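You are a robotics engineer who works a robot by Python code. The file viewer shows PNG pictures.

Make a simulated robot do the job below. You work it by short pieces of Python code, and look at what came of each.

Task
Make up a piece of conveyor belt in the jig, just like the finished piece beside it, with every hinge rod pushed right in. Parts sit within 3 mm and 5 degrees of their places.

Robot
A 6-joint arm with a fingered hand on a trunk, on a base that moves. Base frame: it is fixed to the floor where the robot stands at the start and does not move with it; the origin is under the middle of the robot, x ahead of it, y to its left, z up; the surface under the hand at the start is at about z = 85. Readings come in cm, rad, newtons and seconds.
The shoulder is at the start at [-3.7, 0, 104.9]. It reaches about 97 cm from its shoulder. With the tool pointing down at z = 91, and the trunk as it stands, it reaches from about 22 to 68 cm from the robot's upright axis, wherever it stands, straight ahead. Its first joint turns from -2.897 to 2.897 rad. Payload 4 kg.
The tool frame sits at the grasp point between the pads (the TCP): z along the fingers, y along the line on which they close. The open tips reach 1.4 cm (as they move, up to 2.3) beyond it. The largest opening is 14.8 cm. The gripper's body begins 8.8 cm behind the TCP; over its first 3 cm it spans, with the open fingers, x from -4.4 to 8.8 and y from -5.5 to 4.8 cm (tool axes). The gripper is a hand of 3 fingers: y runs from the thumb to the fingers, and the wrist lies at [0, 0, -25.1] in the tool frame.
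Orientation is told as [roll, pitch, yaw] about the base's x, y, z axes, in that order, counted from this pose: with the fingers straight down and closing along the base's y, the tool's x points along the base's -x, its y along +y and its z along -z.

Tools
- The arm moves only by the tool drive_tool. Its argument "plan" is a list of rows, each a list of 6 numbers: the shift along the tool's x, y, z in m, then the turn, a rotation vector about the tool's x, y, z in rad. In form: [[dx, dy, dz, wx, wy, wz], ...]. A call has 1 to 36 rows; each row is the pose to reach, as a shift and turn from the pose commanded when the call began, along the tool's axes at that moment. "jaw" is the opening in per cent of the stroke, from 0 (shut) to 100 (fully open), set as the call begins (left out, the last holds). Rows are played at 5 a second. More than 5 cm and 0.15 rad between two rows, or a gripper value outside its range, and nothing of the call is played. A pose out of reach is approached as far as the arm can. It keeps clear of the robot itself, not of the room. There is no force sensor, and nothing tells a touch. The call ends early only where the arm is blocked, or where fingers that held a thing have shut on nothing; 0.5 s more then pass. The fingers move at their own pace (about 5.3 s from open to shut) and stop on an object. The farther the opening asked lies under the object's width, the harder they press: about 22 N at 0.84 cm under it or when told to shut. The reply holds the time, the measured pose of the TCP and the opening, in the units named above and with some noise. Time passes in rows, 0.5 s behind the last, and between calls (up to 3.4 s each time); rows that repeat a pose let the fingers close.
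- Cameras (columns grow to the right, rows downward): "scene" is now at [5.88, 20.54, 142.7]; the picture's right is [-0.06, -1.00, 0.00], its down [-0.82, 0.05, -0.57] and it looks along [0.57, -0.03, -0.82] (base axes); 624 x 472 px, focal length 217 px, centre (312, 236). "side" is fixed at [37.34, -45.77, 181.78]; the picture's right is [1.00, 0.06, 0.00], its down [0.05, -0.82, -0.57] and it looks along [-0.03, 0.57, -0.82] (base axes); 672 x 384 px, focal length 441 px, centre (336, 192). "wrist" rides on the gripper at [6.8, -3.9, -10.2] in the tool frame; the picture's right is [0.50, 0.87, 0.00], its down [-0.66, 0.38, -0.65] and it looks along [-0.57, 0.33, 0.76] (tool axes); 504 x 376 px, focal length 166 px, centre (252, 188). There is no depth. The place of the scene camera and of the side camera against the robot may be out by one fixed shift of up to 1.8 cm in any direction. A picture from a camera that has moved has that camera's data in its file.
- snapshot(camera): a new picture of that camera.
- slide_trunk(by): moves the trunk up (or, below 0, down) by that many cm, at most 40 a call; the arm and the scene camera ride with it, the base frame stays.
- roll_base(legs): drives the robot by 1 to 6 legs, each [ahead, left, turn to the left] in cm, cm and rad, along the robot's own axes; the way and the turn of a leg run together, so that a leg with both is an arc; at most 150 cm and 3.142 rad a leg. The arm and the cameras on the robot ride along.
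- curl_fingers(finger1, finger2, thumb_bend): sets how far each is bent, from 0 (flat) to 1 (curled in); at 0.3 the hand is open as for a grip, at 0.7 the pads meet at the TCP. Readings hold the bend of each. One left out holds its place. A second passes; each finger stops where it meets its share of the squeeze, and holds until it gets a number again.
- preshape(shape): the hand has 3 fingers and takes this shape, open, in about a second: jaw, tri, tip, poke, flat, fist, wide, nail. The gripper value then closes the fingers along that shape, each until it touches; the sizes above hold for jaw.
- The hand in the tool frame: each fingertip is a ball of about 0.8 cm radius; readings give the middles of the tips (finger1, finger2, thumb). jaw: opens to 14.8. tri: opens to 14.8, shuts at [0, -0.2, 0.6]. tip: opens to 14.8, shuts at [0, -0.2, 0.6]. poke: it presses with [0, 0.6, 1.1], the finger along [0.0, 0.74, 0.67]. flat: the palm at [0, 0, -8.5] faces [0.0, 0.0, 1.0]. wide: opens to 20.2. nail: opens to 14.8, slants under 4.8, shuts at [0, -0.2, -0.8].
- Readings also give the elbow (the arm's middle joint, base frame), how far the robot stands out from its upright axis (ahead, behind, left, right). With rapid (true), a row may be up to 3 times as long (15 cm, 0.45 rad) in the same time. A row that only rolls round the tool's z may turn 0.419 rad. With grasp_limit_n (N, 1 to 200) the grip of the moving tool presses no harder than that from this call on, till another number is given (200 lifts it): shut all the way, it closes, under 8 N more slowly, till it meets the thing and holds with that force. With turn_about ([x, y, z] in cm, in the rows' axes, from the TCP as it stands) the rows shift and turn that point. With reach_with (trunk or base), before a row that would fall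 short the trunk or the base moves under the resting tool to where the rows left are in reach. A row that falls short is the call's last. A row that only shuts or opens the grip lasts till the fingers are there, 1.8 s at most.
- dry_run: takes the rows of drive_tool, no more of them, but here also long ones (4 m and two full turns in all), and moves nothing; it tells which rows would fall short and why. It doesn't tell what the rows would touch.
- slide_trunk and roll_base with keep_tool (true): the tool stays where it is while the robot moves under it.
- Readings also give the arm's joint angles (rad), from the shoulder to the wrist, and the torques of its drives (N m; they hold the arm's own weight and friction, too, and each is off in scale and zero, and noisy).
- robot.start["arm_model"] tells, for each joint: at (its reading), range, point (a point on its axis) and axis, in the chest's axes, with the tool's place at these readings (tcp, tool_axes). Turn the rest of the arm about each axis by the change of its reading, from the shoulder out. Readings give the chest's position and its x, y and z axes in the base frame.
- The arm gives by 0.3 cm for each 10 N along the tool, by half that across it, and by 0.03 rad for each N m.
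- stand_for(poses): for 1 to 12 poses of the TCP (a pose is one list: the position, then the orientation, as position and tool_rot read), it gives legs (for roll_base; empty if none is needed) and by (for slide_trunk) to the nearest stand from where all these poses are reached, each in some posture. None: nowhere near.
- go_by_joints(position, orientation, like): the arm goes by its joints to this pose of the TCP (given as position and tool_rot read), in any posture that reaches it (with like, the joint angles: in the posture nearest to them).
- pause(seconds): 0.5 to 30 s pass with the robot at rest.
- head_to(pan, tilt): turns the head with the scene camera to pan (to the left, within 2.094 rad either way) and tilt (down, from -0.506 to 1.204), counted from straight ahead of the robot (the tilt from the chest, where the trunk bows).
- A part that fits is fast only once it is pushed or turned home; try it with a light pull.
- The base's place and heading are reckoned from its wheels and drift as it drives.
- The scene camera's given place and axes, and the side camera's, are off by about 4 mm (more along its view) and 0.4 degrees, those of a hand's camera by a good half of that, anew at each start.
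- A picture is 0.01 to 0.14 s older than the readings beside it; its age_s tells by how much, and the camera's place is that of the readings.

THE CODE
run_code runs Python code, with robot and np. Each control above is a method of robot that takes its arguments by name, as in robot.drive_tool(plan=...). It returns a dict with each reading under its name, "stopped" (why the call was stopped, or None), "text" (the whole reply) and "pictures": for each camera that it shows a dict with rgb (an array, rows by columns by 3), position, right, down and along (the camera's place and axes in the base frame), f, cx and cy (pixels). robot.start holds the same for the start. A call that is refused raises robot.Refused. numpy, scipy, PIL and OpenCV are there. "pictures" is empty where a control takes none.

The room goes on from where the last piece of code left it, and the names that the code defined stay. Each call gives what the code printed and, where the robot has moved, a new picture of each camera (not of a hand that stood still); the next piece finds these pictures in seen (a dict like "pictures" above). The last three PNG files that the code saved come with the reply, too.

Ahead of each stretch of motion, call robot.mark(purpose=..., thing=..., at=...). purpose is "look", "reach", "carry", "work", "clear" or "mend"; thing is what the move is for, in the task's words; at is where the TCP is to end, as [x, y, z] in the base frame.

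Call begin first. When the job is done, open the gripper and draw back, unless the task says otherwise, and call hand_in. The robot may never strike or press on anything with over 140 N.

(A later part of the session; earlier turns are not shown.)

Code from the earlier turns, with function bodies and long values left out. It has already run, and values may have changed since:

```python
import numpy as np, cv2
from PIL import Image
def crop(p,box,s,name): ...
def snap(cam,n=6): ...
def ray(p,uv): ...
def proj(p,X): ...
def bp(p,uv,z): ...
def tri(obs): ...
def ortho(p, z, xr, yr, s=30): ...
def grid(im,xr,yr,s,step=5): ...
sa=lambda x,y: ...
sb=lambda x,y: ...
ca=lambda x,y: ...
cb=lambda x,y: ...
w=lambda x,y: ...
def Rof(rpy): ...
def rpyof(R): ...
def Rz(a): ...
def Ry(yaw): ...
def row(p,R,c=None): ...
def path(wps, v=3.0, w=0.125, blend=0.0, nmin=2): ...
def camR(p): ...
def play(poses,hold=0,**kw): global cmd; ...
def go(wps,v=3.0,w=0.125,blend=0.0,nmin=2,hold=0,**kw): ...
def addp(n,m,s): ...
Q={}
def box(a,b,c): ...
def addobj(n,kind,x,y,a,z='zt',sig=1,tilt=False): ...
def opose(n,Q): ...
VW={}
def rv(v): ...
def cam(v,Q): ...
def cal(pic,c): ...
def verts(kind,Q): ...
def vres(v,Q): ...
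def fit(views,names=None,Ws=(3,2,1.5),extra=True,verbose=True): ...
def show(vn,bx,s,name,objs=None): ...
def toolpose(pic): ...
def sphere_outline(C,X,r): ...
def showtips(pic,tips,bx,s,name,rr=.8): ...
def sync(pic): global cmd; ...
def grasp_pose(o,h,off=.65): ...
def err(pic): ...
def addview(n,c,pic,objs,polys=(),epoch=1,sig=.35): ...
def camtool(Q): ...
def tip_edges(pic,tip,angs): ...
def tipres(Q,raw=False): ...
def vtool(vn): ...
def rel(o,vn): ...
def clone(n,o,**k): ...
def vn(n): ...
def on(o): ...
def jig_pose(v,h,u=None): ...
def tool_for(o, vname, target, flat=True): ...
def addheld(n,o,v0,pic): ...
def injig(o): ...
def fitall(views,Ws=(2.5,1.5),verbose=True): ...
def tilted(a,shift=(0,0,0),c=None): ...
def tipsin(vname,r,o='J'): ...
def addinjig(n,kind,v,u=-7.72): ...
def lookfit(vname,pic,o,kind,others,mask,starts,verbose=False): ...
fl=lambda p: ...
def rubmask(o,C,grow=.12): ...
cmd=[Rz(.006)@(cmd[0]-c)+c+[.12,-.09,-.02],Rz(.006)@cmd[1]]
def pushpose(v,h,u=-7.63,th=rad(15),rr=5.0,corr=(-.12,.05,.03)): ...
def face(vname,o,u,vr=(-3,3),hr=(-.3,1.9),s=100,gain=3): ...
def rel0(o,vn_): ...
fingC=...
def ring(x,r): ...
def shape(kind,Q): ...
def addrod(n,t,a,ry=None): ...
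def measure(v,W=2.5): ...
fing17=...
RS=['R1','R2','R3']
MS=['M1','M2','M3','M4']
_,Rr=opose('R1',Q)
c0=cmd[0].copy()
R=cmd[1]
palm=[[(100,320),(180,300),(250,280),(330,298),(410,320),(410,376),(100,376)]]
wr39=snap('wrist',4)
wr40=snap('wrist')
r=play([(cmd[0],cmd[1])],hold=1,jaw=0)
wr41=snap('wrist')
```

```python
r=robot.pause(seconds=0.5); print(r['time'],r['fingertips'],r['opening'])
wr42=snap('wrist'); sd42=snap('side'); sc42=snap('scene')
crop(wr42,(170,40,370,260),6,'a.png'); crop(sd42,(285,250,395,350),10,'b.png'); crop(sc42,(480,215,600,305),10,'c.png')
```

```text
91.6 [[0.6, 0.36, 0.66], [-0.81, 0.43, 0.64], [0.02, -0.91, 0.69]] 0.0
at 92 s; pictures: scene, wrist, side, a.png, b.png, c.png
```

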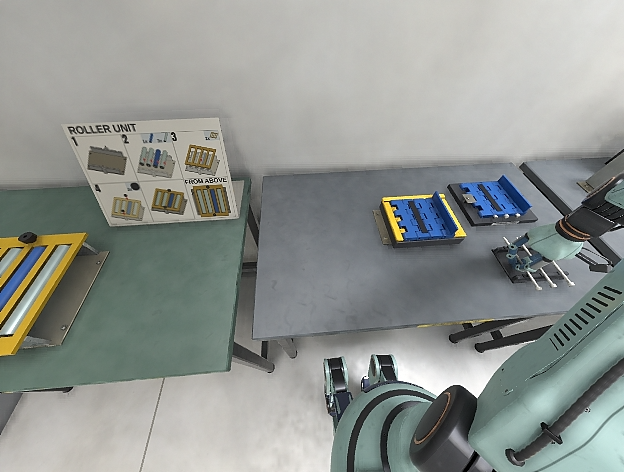

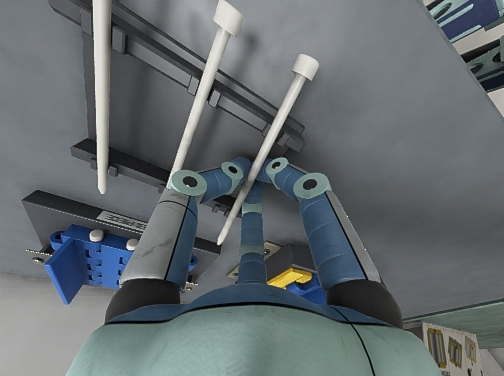

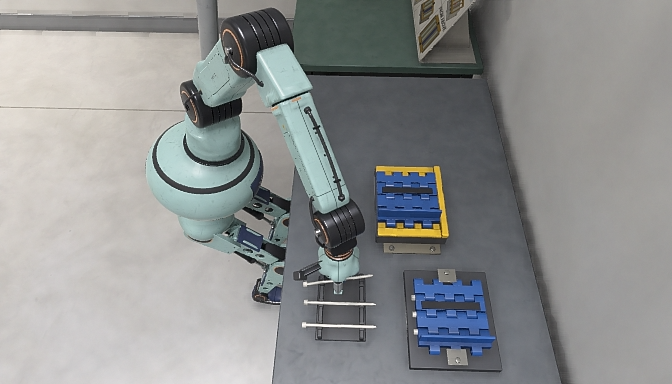

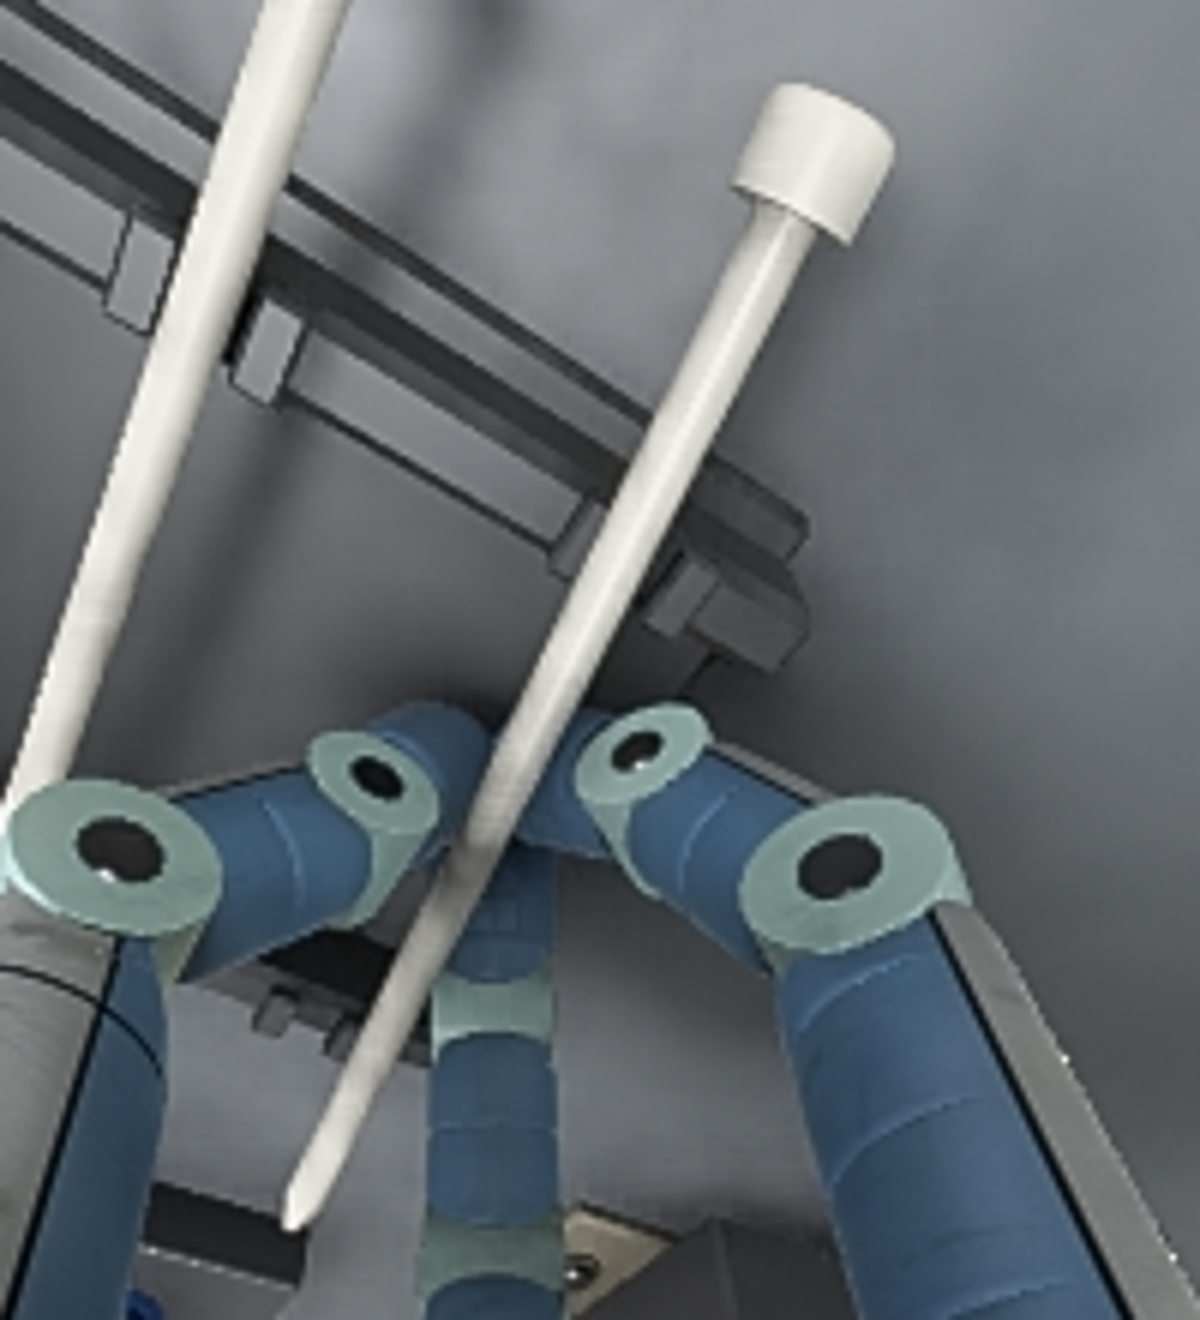

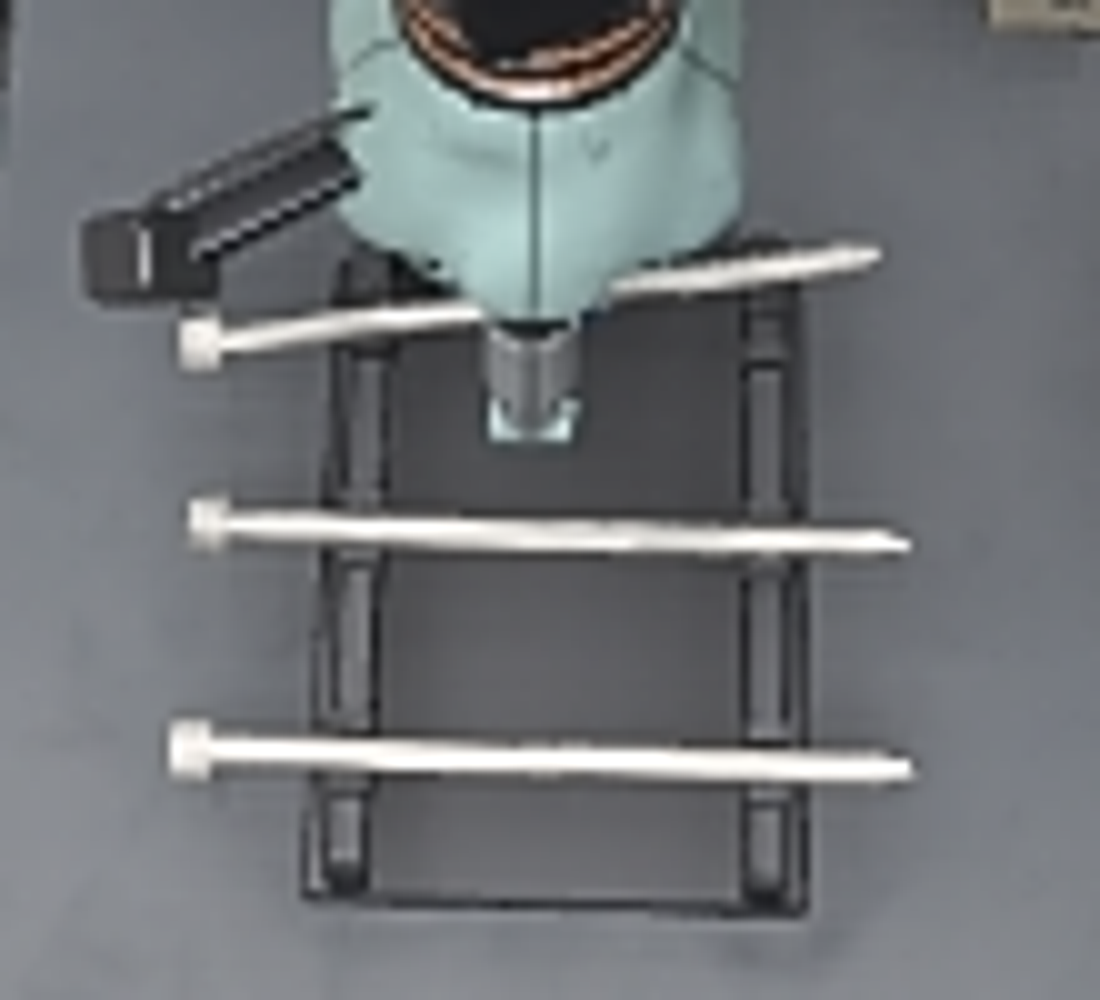

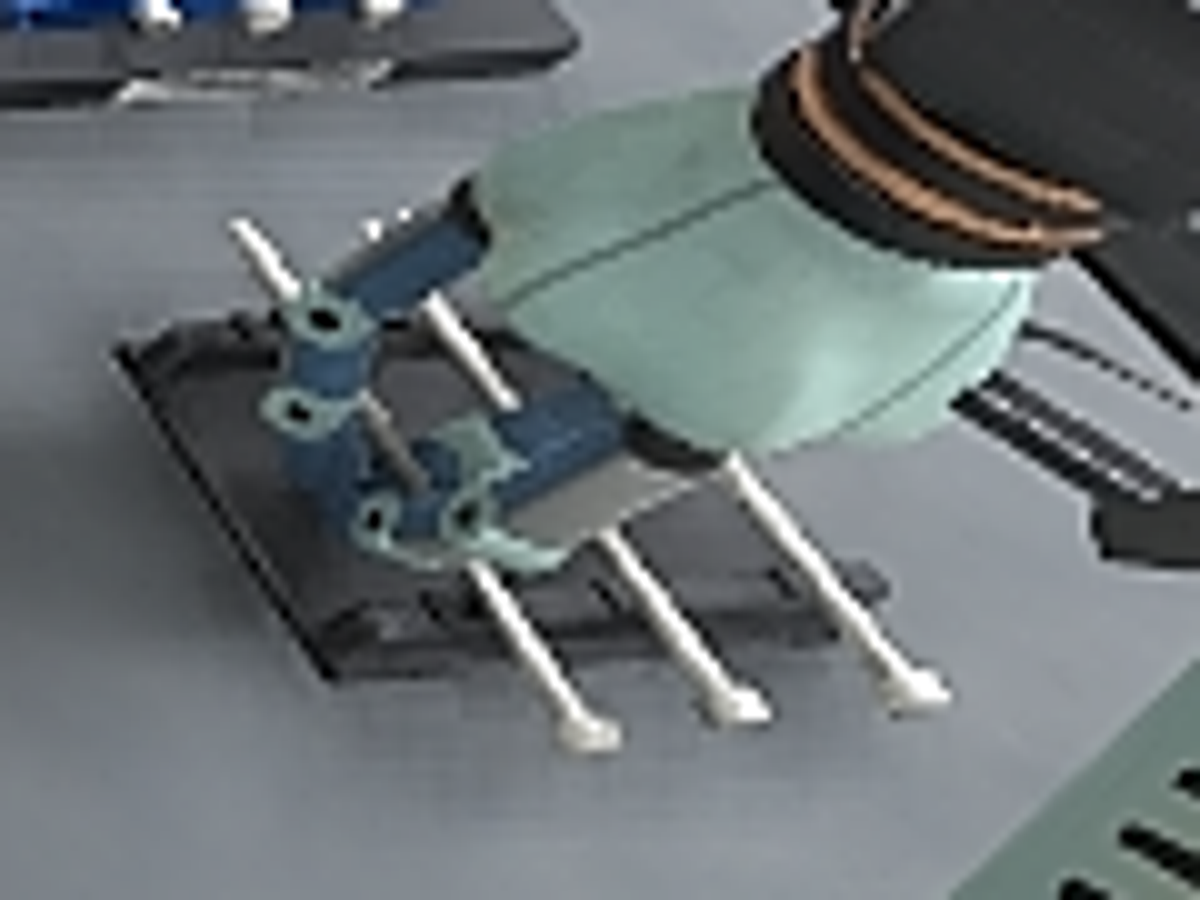

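```python
Cw,Cs,Cc=cam(VW['wr41'],Q),cal(sd42,'s'),cal(sc42,'c')
hd,e=tri([(Cw,(170+813/6,40+163/6)),(Cs,(285+20.1,250+34.2)),(Cc,(480+59,215+73.3))]); print(hd,e)
tp,e=tri([(Cw,(170+292/6,40+1226/6)),(Cs,(285+88,250+25.6)),(Cc,(480+23.5,215+22.2))]); print(tp,e)
d=(tp-hd)/np.linalg.norm(tp-hd)
addrod('H1',hd+.43*d,np.arctan2(d[1],d[0]),-np.arcsin(d[2]))
addview('wr42','w',wr42,['H1','R2','R3']+MS+['J'],[[(144,165),(200,165),(226,157),(246,160),(240,180),(194,206),(188,300),(100,320)]]+palm); VW['wr42']['skip']=MS
addview('sd42','s',sd42,['H1','R2','R3'],[[(315,250),(365,250),(360,275),(347,279),(345,295),(331,295),(331,279),(318,274)]])
fit(['wr42','sd42'],vn('wr42')+on('H1'),Ws=(3,2,1.5),extra=False); rel0('H1','wr42'); tipsin('wr42',r,'H1'); rel0('R1','wr42')
t1,R1_=opose('R1',Q); th,Rh=opose('H1',Q)
for s in (0,3,6.6,12.2,15): print(s,R1_.T@(th+Rh[:,0]*s-t1))
C=cam(VW['wr39'],Q)
xr,yr=(26,45),(-18,-1)
Image.fromarray(grid(np.uint8(np.clip(ortho(C,87.6,xr,yr,60)*1.4,0,255)),xr,yr,60,1)).save('a.png')
crop(np.clip(wr41['rgb']*1.5,0,255),(60,0,320,160),5,'b.png')
```

```text
[27.565 -6.492 87.748] [array([0.3, 0.8]), array([0.2, 0.1]), array([0.2, 0.2])]
[42.773 -4.189 89.581] [array([ 0.1, -1. ]), array([-0. , -0.3]), array([ 0.1, -0.2])]
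wr42 [('J', 19, 0.12), ('H1', 121, 0.44), ('R2', 68, 0.47), ('R3', 79, 0.64)]
sd42 [('H1', 60, 0.18), ('R2', 94, 0.31), ('R3', 94, 0.16)]
H1x=27.934(0.018)  H1y=-6.507(0.030)  H1a=0.150(0.003)  H1z=87.991(0.096)  H1rx=0.0000(0.0000)  H1ry=-0.117(0.008)
tcp in H1 [ 7.128  0.316 -0.512] rot [-0.01   0.116 -0.115]
tips in H1 [[ 6.501  0.741 -1.105]
 [ 7.903  0.648 -1.248]
 [ 6.925 -0.588 -1.18 ]]
tcp in R1 [6.597 0.278 0.528] rot [-0.004 -0.002  0.003]
0 [-0.455 -0.878  0.202]
3 [ 2.504 -0.526  0.553]
6.6 [ 6.054 -0.105  0.975]
12.2 [11.576  0.552  1.63 ]
15 [14.338  0.88   1.958]
at 92 s; pictures: a.png, b.png
```

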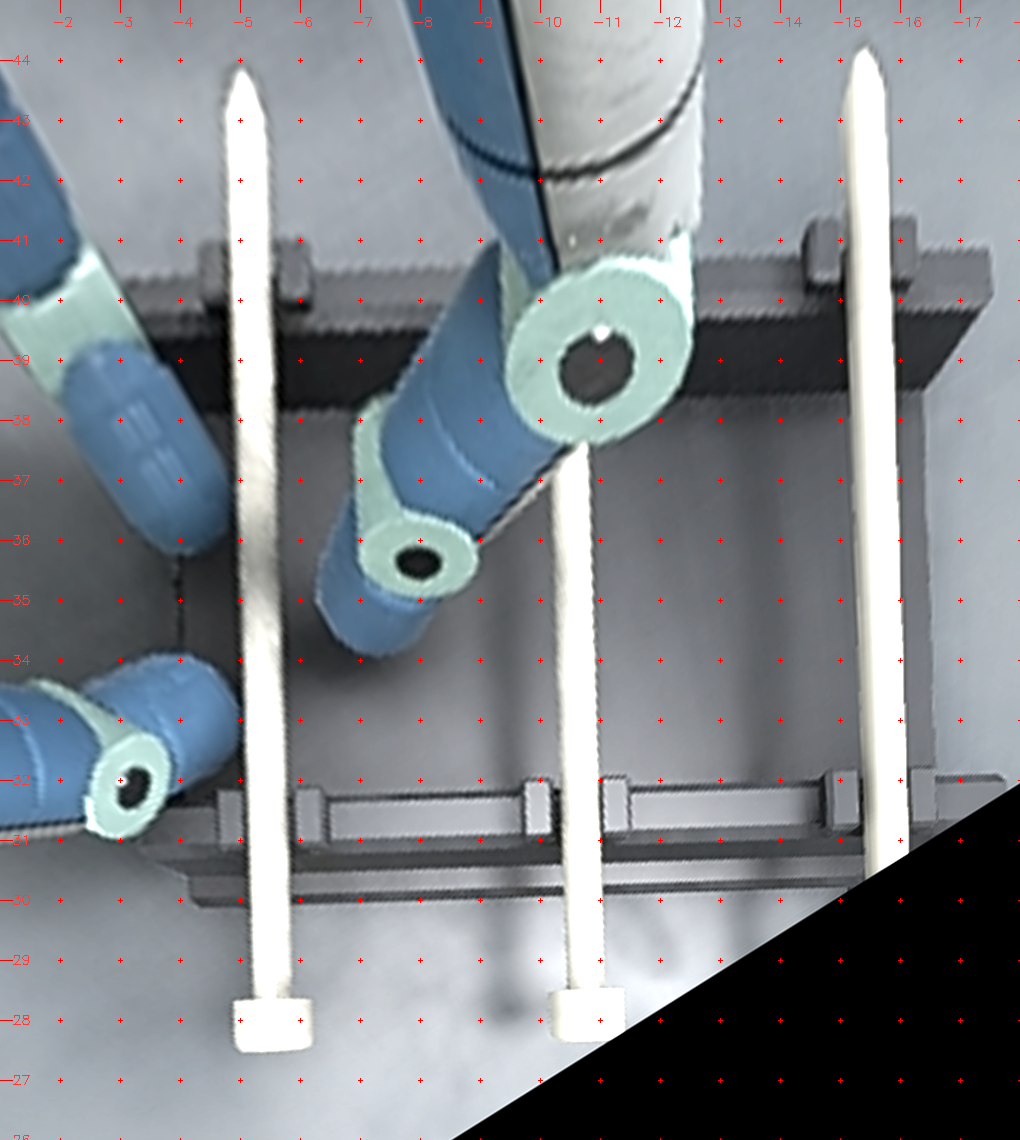

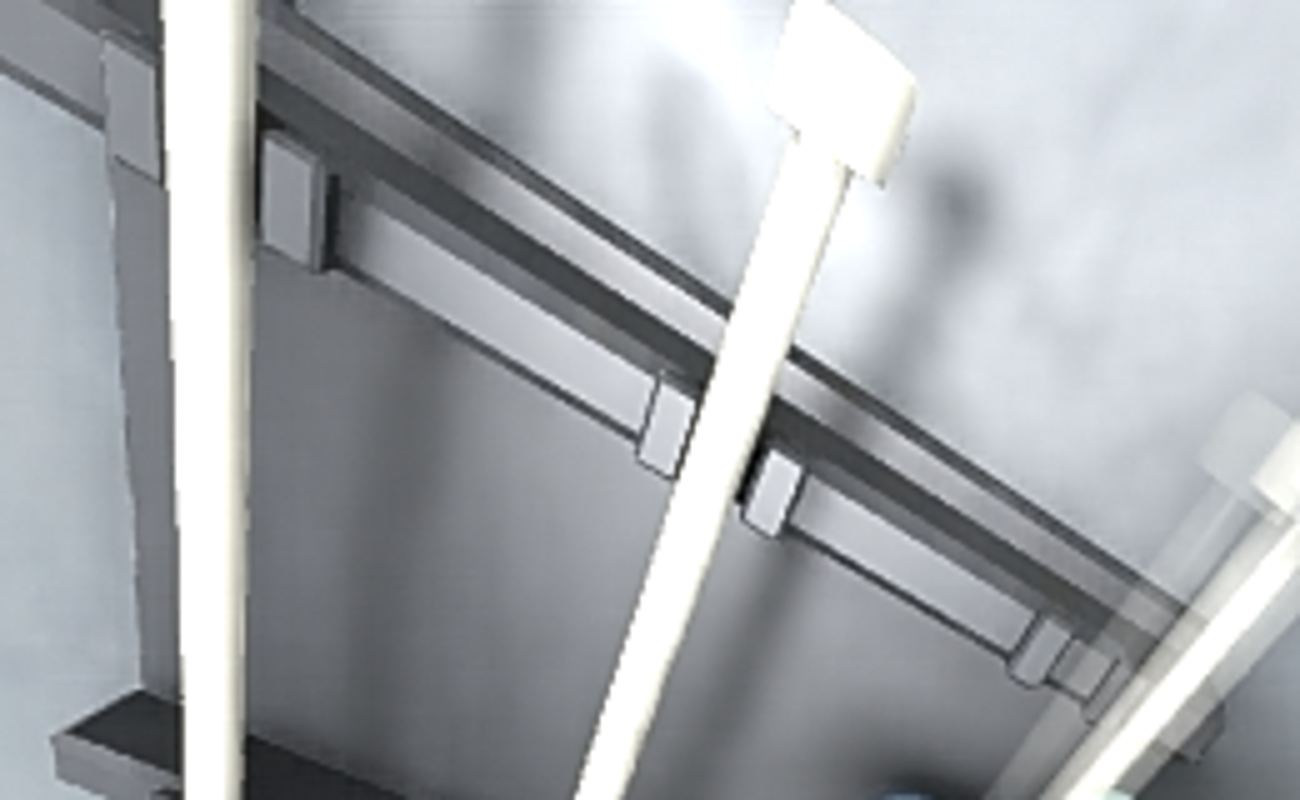

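```python
c0=cmd[0].copy(); R=cmd[1]
robot.mark(purpose='mend',thing='first hinge rod',at=fl(c0+[0,.1,-1.1]))
r=play([(c0+np.array(d),R) for d in ([0,-.12,-.1],[0,-.2,-.3],[0,-.2,-.5],[0,-.15,-.62])])
wr43=snap('wrist',4); sd43=snap('side',4)
def fitrod(o,vw,pw,vs,ps,objs,mw,ms,Ws=(8,5,3,1.5),skip=MS):
    addview(vw,'w',pw,[o]+objs+MS+['J'],mw+palm); VW[vw]['skip']=skip
    addview(vs,'s',ps,[o],ms)
    fit([vw,vs],vn(vw)+on(o),Ws=Ws,extra=False)
def handmask(C):
    t,R=cmd; P=[ring(0,1)[:,[1,2,0]]*[a,a,0]+[0,0,z] for a,z in ((2.0,1),(5.5,-5),(5.5,-14))]
    return [cv2.convexHull(proj(C,np.concatenate(P)@R.T+t).astype(np.float32))[:,0],cv2.convexHull(proj(C,box((3,9),(-6,-1),(-13.5,-9.5))@R.T+t).astype(np.float32))[:,0]]
thumbm=[[(144,165),(200,165),(226,157),(246,160),(240,180),(194,206),(188,300),(100,320)]]
crop(wr43,(170,40,370,260),6,'a.png'); crop(sd43,(285,250,395,350),10,'b.png')
```

```text
t 92.7 cmd [34.907 -5.293 87.58 ] [0.   0.   0.03] | pos [34.89, -5.36, 87.68] [-0.003, -0.002, 0.036] open 0.0 bend [0.71, 0.71, 0.7] tips [[0.37, 0.29, 0.62], [-0.56, 0.27, 0.51], [0.01, -0.73, 0.67]] stopped None
at 93 s; pictures: scene, wrist, side, a.png, b.png
```

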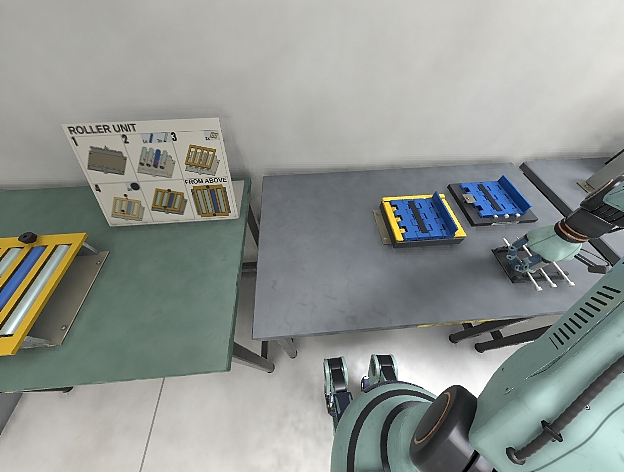

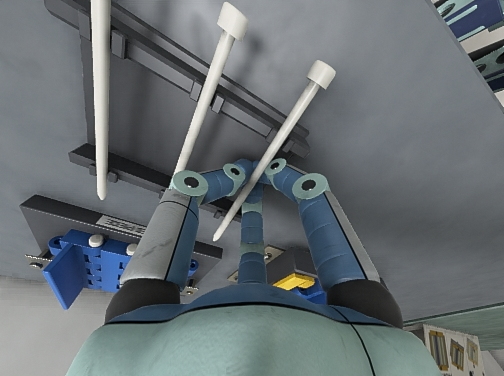

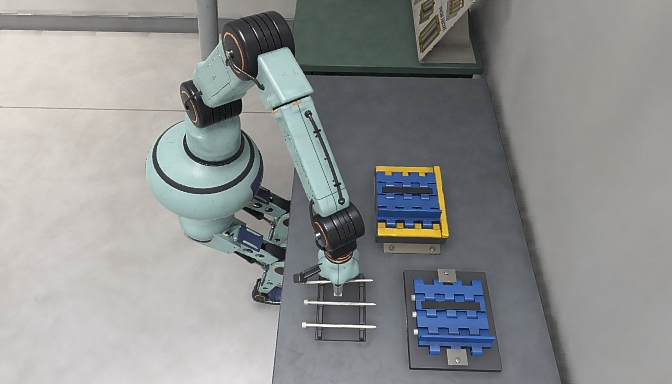

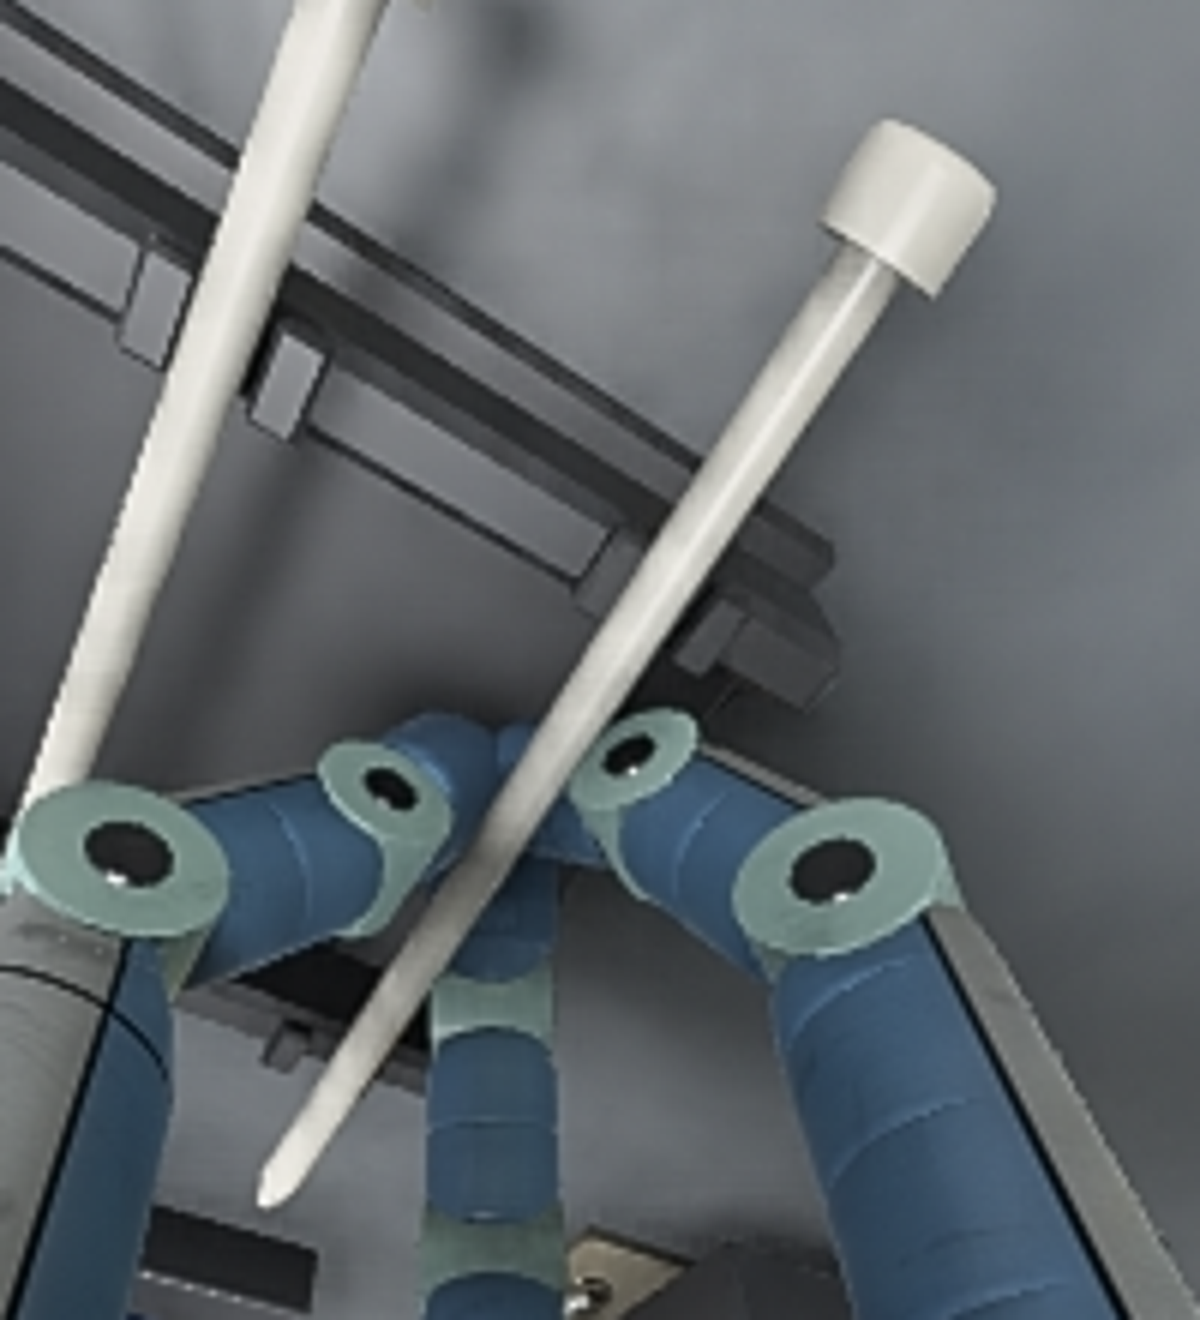

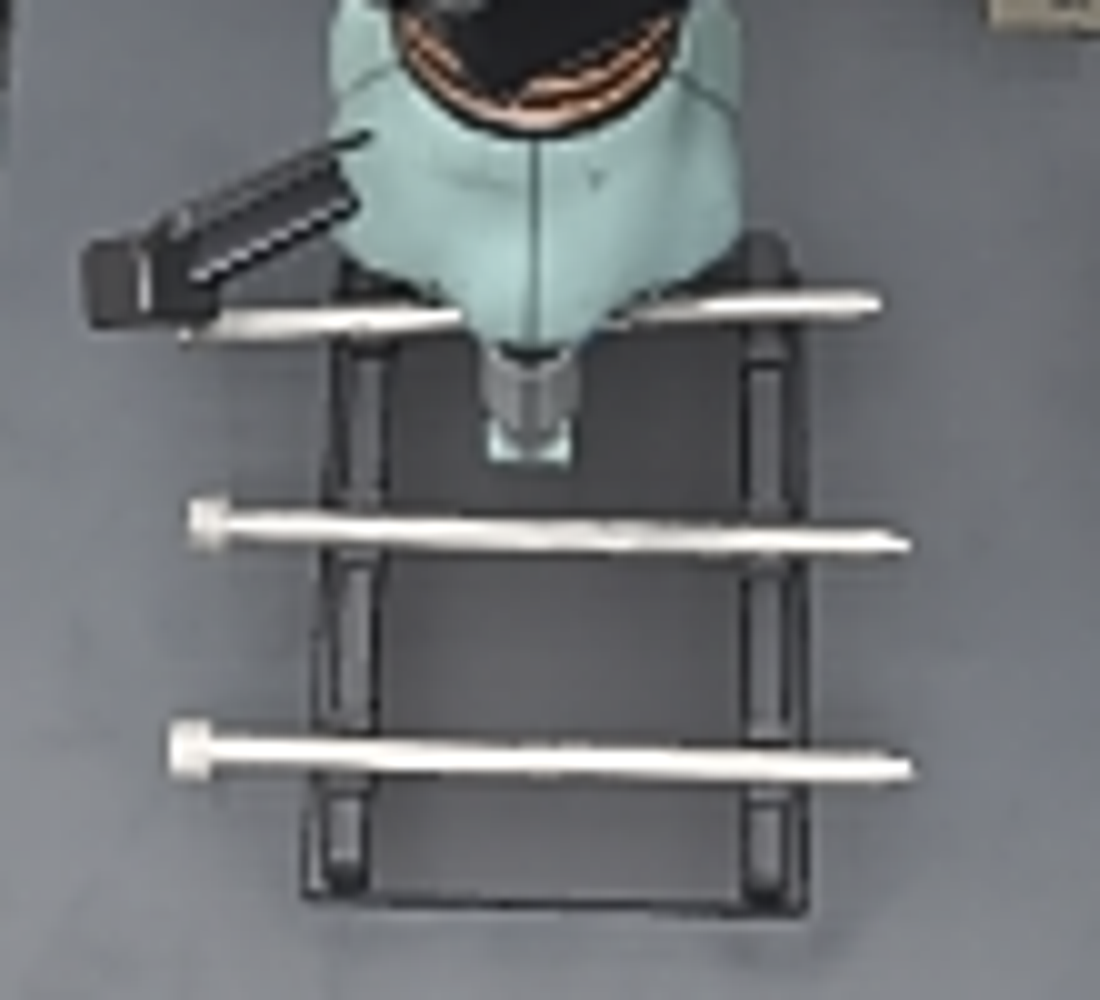

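```python
addrod('H1',t1+R1_@[-.45,-.55,.45],.031+.045,-.02)
fitrod('H1','wr43',wr43,'sd43',sd43,['R2','R3'],thumbm,handmask(cal(sd43,'s')))
def rodin(o,ref,ss=(0,3.45,7,12.5,15)):
    t1,R1_=opose(ref,Q); th,Rh=opose(o,Q); print([np.round(R1_.T@(th+Rh[:,0]*s-t1),2) for s in ss])
rodin('H1','R1'); rel0('R1','wr43')
show('wr43',(170,40,370,260),5,'a.png')
```

```text
wr43 [('J', 16, 0.17), ('H1', 130, 0.47), ('R2', 76, 0.46), ('R3', 78, 0.56)]
sd43 [('H1', 14, 0.17)]
H1x=27.893(0.014)  H1y=-6.194(0.039)  H1a=0.079(0.003)  H1z=88.250(0.108)  H1rx=0.0000(0.0000)  H1ry=-0.039(0.009)
[array([-0.49, -0.56,  0.46]), array([ 2.96, -0.4 ,  0.59]), array([ 6.5 , -0.24,  0.73]), array([11.99,  0.02,  0.94]), array([14.49,  0.14,  1.04])]
tcp in R1 [ 6.578 -0.016 -0.04 ] rot [-0.004 -0.001  0.003]
at 93 s; pictures: a.png
```

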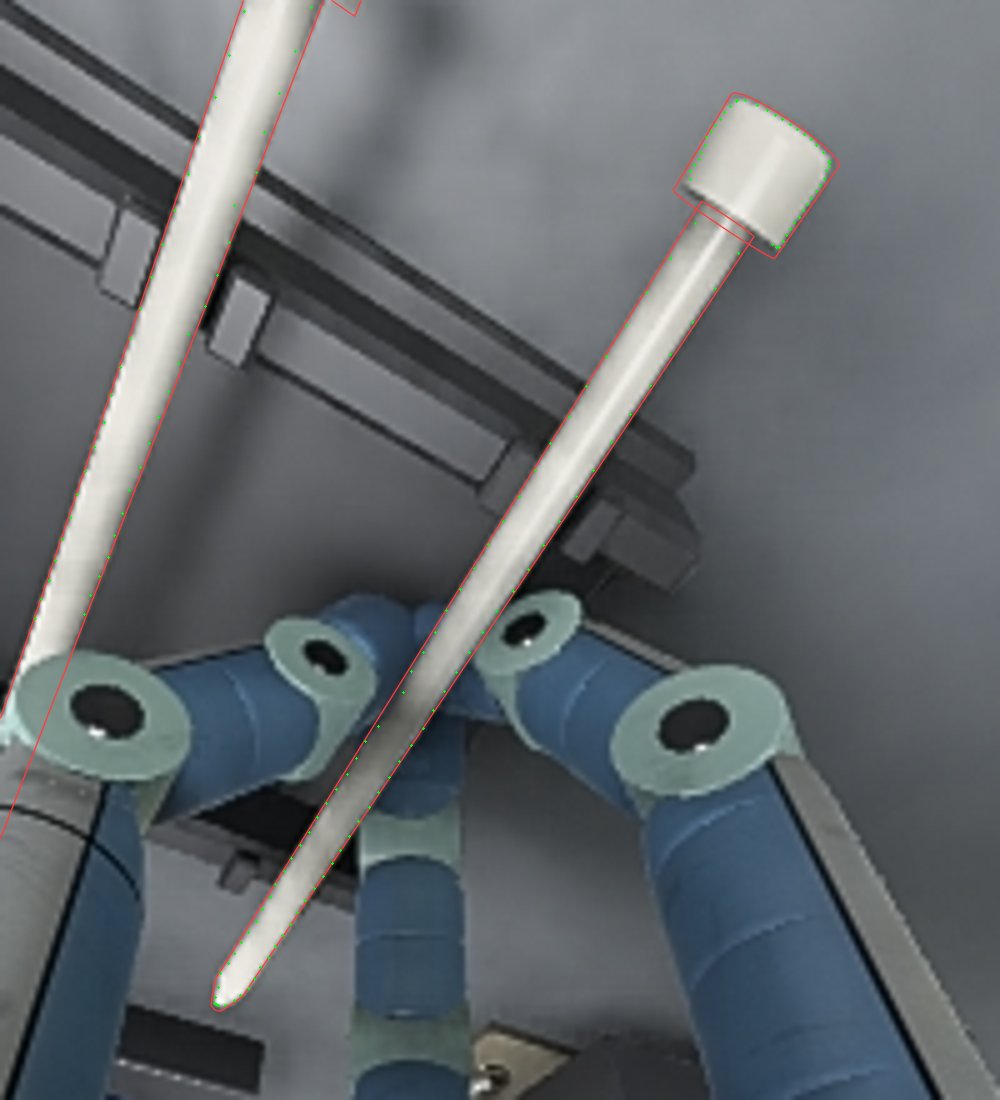

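```python
c0=cmd[0].copy(); R=cmd[1]
r=play([(c0+np.array(d),R) for d in ([0,.04,-.17],[0,.12,-.33],[0,.2,-.48],[0,.25,-.6])])
wr44=snap('wrist',3)
r=play([(cmd[0]+[0,.05,0],R)],hold=3,jaw=17)
wr45=snap('wrist',4); sd45=snap('side',4)
addrod('H1',t1+R1_@[-.45,0,0],.031,0.)
fitrod('H1','wr45',wr45,'sd45',sd45,['R2','R3'],[fing17[0]],handmask(cal(sd45,'s')))
rodin('H1','R1'); rel0('R1','wr45')
show('wr45',(170,40,370,260),5,'a.png'); crop(wr44,(170,40,370,260),4,'b.png')
```

```text
t 93.7 cmd [34.907 -5.043 86.98 ] [0.   0.   0.03] | pos [34.82, -4.99, 87.1] [-0.003, -0.002, 0.036] open 0.0 bend [0.71, 0.71, 0.7] tips [[0.37, 0.29, 0.62], [-0.56, 0.27, 0.51], [0.01, -0.73, 0.67]] stopped None
t 95.6 cmd [34.907 -4.993 86.98 ] [0.   0.   0.03] | pos [35.24, -5.12, 87.21] [-0.006, 0.0, 0.032] open 2.5 bend [0.64, 0.63, 0.63] tips [[1.5, 0.95, 0.59], [-1.83, 1.14, 0.67], [0.04, -2.01, 0.57]] stopped None
wr45 [('J', 16, 0.12), ('H1', 133, 0.5), ('R2', 51, 0.44), ('R3', 68, 0.65)]
sd45 [('H1', 15, 0.12)]
H1x=27.920(0.017)  H1y=-5.674(0.037)  H1a=0.033(0.003)  H1z=87.968(0.097)  H1rx=0.0000(0.0000)  H1ry=0.009(0.008)
[array([-0.44, -0.05,  0.18]), array([ 3.01, -0.04,  0.15]), array([ 6.56, -0.04,  0.11]), array([12.06, -0.03,  0.06]), array([14.56, -0.02,  0.04])]
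tcp in R1 [ 6.971  0.314 -0.517] rot [-0.006  0.001 -0.   ]
at 96 s; pictures: scene, wrist, side, a.png, b.png
```

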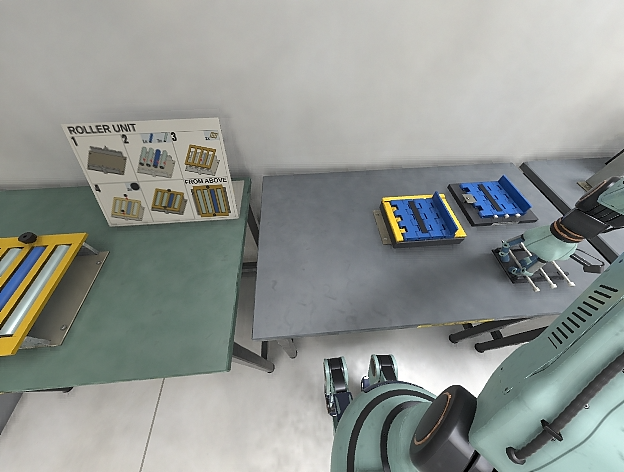

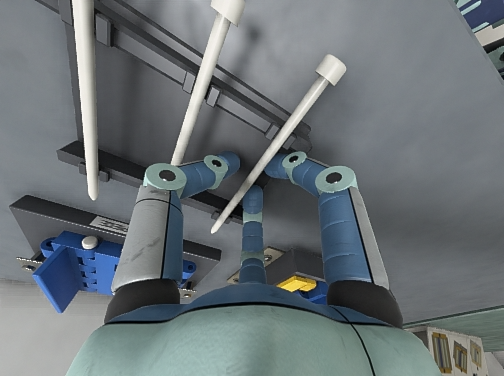

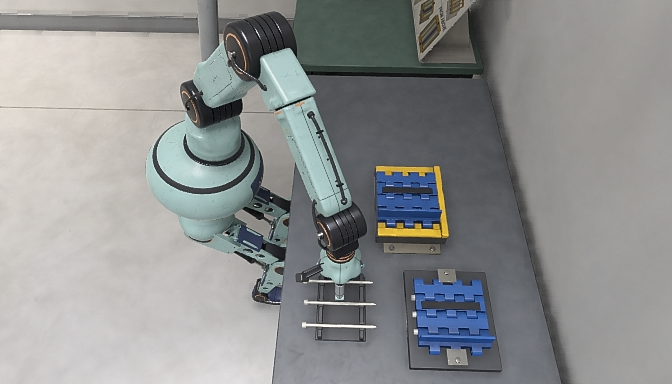

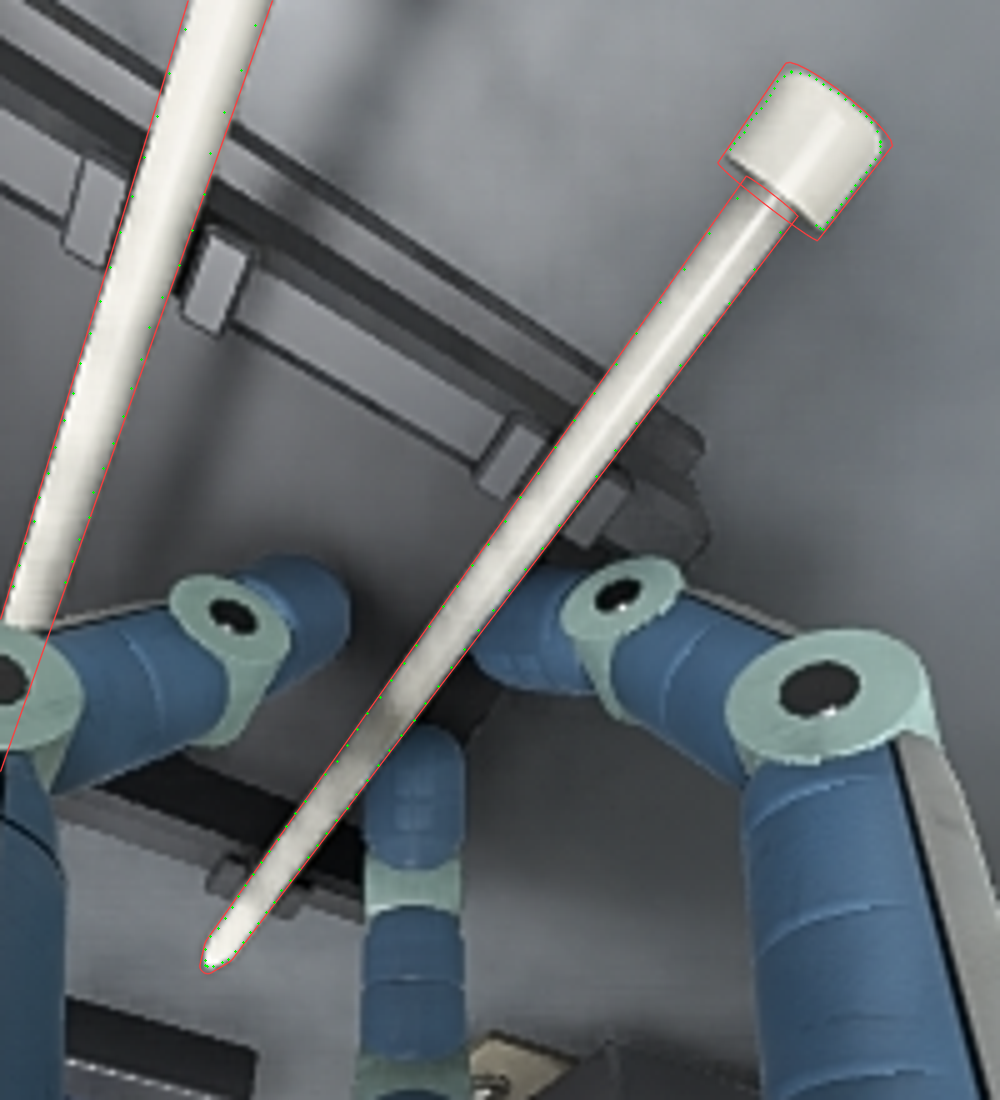

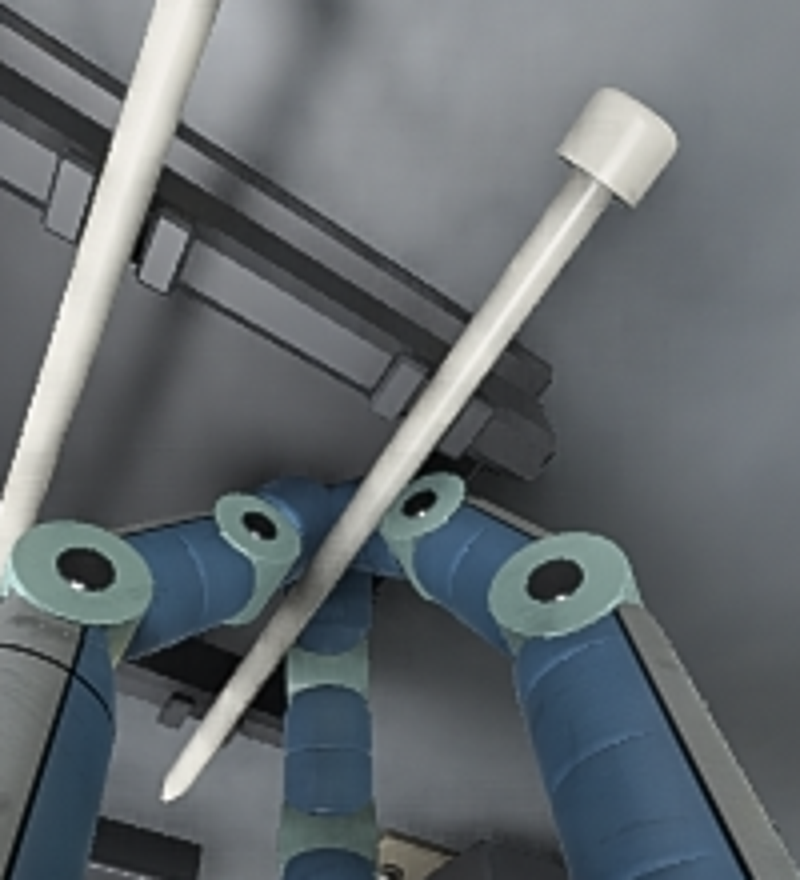

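```python
c0=cmd[0].copy(); R=cmd[1]
robot.mark(purpose='mend',thing='first hinge rod',at=fl(c0+[0,-.3,1.45]))
r=play([(c0+np.array(d),R) for d in ([.35,0,.25],[.3,-.05,.8],[.1,-.15,1.3],[0,-.3,1.5])],grasp_limit_n=8)
wr46=snap('wrist',4); err(wr46)
addrod('R1b',t1+R1_@[-.45,0,0],.031)
addview('wr46','w',wr46,['R1b','R2','R3']+MS+['J'],[fing17[0]]+palm); VW['wr46']['skip']=MS
fit(['wr46'],vn('wr46')+on('R1b'),Ws=(4,3,1.5),extra=False); rel0('R1b','wr46'); tipsin('wr46',r,'R1b'); rodin('R1b','R1')
```

```text
t 96.9 cmd [34.907 -5.293 88.48 ] [0.   0.   0.03] | pos [35.03, -5.29, 88.46] [-0.004, -0.002, 0.033] open 2.6 bend [0.59, 0.63, 0.63] tips [[2.47, 1.12, 0.85], [-1.83, 1.14, 0.67], [0.0, -2.09, 0.61]] stopped None
err [ 0.074 -0.001 -0.003] [-0.002 -0.     0.005]
wr46 [('J', 21, 0.28), ('R1b', 127, 0.45), ('R2', 68, 0.44), ('R3', 78, 0.59)]
R1bx=27.847(0.010)  R1by=-5.614(0.013)  R1ba=0.030(0.002)
tcp in R1b [7.154 0.112 0.811] rot [-0.003 -0.     0.004]
tips in R1b [[ 4.68   1.219 -0.044]
 [ 8.98   1.258  0.138]
 [ 7.163 -1.98   0.207]]
[array([-0.51,  0.02,  0.  ]), array([2.94, 0.01, 0.  ]), array([6.49, 0.  , 0.  ]), array([11.99, -0.01,  0.  ]), array([14.49, -0.02,  0.  ])]
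at 97 s; pictures: scene, wrist, side
```

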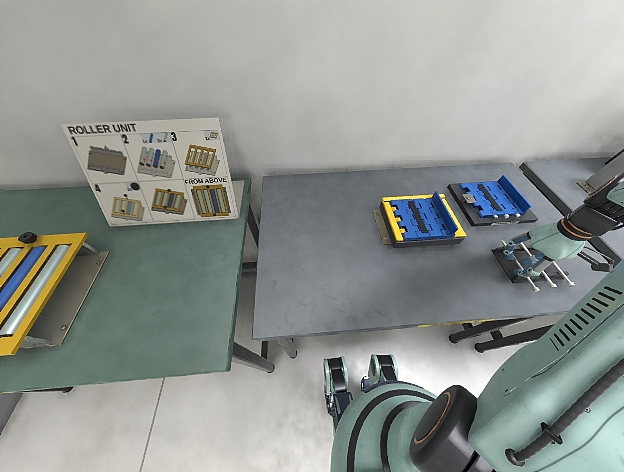

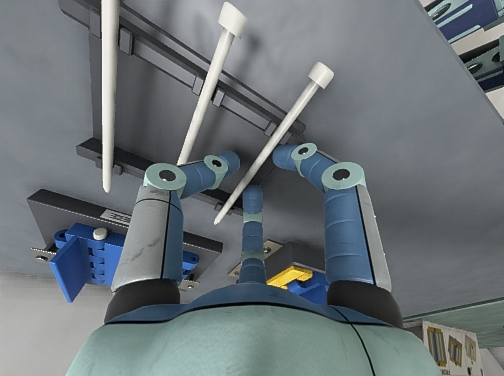

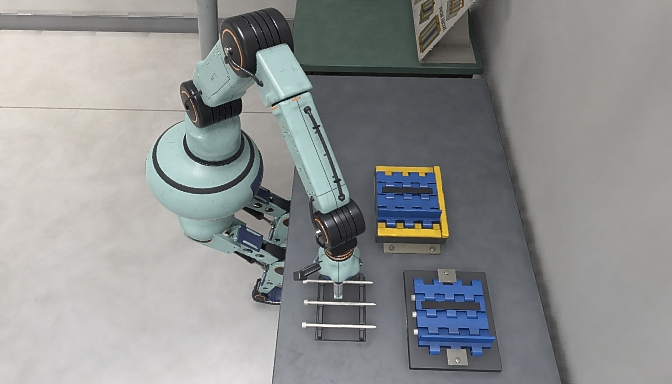

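```python
r=robot.curl_fingers(finger1=.645,finger2=.645,thumb_bend=.655); print(r['time'],r['bend'],r['fingertips'],r['position'],r['stopped'])
wr47=snap('wrist',4); err(wr47)
addview('wr47','w',wr47,['R1b','R2','R3']+MS+['J'],thumbm+[fing17[0]]+palm); VW['wr47']['skip']=MS
fit(['wr47'],vn('wr47')+on('R1b'),Ws=(4,3,1.5),extra=False); rel0('R1b','wr47'); tipsin('wr47',r,'R1b'); rodin('R1b','R1')
```

```text
97.8 [0.64, 0.64, 0.65] [[1.55, 0.93, 0.69], [-1.7, 1.01, 0.59], [0.05, -1.8, 0.56]] [35.0, -5.29, 88.46] None
err [ 0.045 -0.    -0.002] [-0.002 -0.001  0.006]
wr47 [('J', 20, 0.12), ('R1b', 124, 0.43), ('R2', 71, 0.39), ('R3', 79, 0.6)]
R1bx=27.840(0.010)  R1by=-5.616(0.013)  R1ba=0.028(0.002)
tcp in R1b [7.111 0.125 0.81 ] rot [-0.003 -0.001  0.007]
tips in R1b [[ 5.556  1.043  0.116]
 [ 8.805  1.144  0.218]
 [ 7.074 -1.677  0.256]]
[array([-0.52,  0.02,  0.  ]), array([2.93, 0.  , 0.  ]), array([ 6.48, -0.01,  0.  ]), array([11.98, -0.03,  0.  ]), array([14.48, -0.04,  0.  ])]
at 98 s; pictures: scene, wrist, side
```

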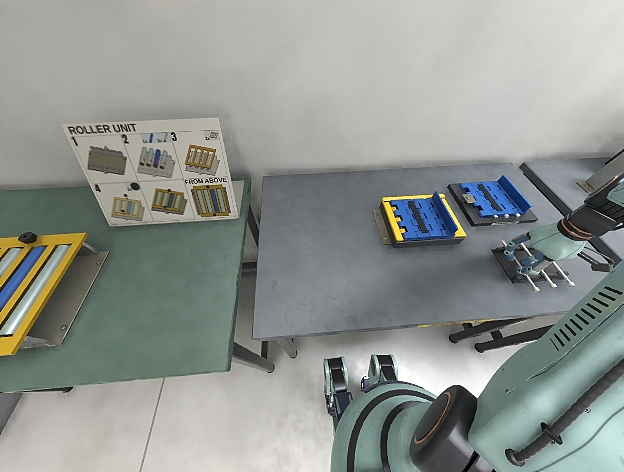

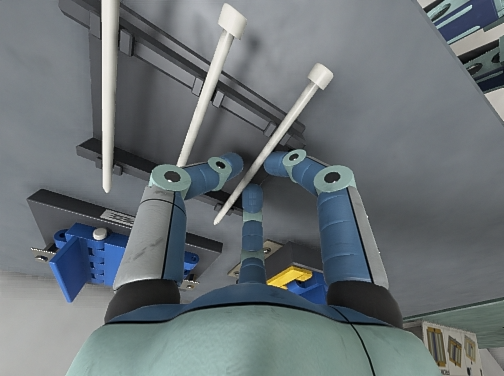

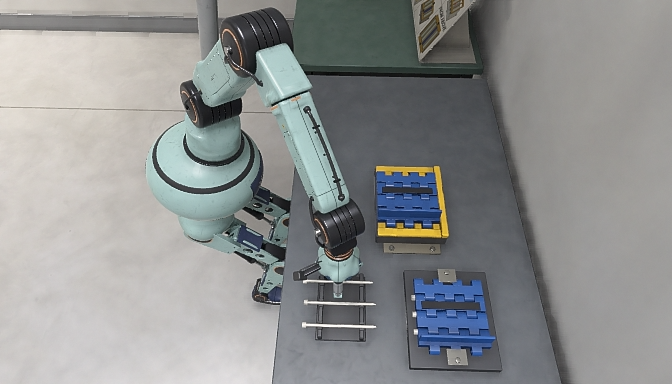

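```python
r=play([(cmd[0]+[0,-.04,-.12],cmd[1])])
r=robot.curl_fingers(thumb_bend=.70); print(r['time'],r['bend'],r['fingertips'],r['position'],r['stopped'])
gr1=[cmd[0].copy(),cmd[1].copy()]
wr48=snap('wrist',4); err(wr48); sd48=snap('side',4)
addrod('H1',opose('R1b',Q)[0],Q['R1ba'],0.)
fitrod('H1','wr48',wr48,'sd48',sd48,['R2','R3'],thumbm,handmask(cal(sd48,'s')),Ws=(4,3,1.5))
rodin('H1','R1b'); rel0('R1b','wr48'); tipsin('wr48',r,'H1')
show('wr48',(170,40,370,260),5,'a.png')
```

```text
t 98.4 cmd [34.907 -5.333 88.36 ] [0.   0.   0.03] | pos [34.94, -5.28, 88.37] [-0.003, -0.001, 0.035] open 1.67 bend [0.64, 0.64, 0.65] tips [[1.55, 0.93, 0.69], [-1.7, 1.01, 0.59], [0.05, -1.8, 0.56]] stopped None
99.6 [0.64, 0.64, 0.7] [[1.55, 0.93, 0.69], [-1.7, 1.01, 0.59], [0.0, -0.82, 0.61]] [34.82, -5.39, 88.28] None
err [ 0.053 -0.115  0.114] [-0.003 -0.003  0.006]
wr48 [('J', 20, 0.14), ('H1', 122, 0.38), ('R2', 80, 0.42), ('R3', 79, 0.57)]
sd48 [('H1', 15, 0.13)]
H1x=27.874(0.013)  H1y=-5.749(0.042)  H1a=0.038(0.003)  H1z=88.118(0.113)  H1rx=0.0000(0.0000)  H1ry=0.018(0.009)
[array([ 0.03, -0.13,  0.33]), array([ 3.48, -0.1 ,  0.27]), array([ 7.03, -0.07,  0.2 ]), array([12.53, -0.02,  0.1 ]), array([15.03,  0.01,  0.05])]
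tcp in R1b [ 7.102 -0.052  0.653] rot [-0.004 -0.002  0.006]
tips in H1 [[ 5.532  0.947 -0.272]
 [ 8.779  1.017 -0.107]
 [ 7.074 -0.807 -0.153]]
at 100 s; pictures: scene, wrist, side, a.png
```

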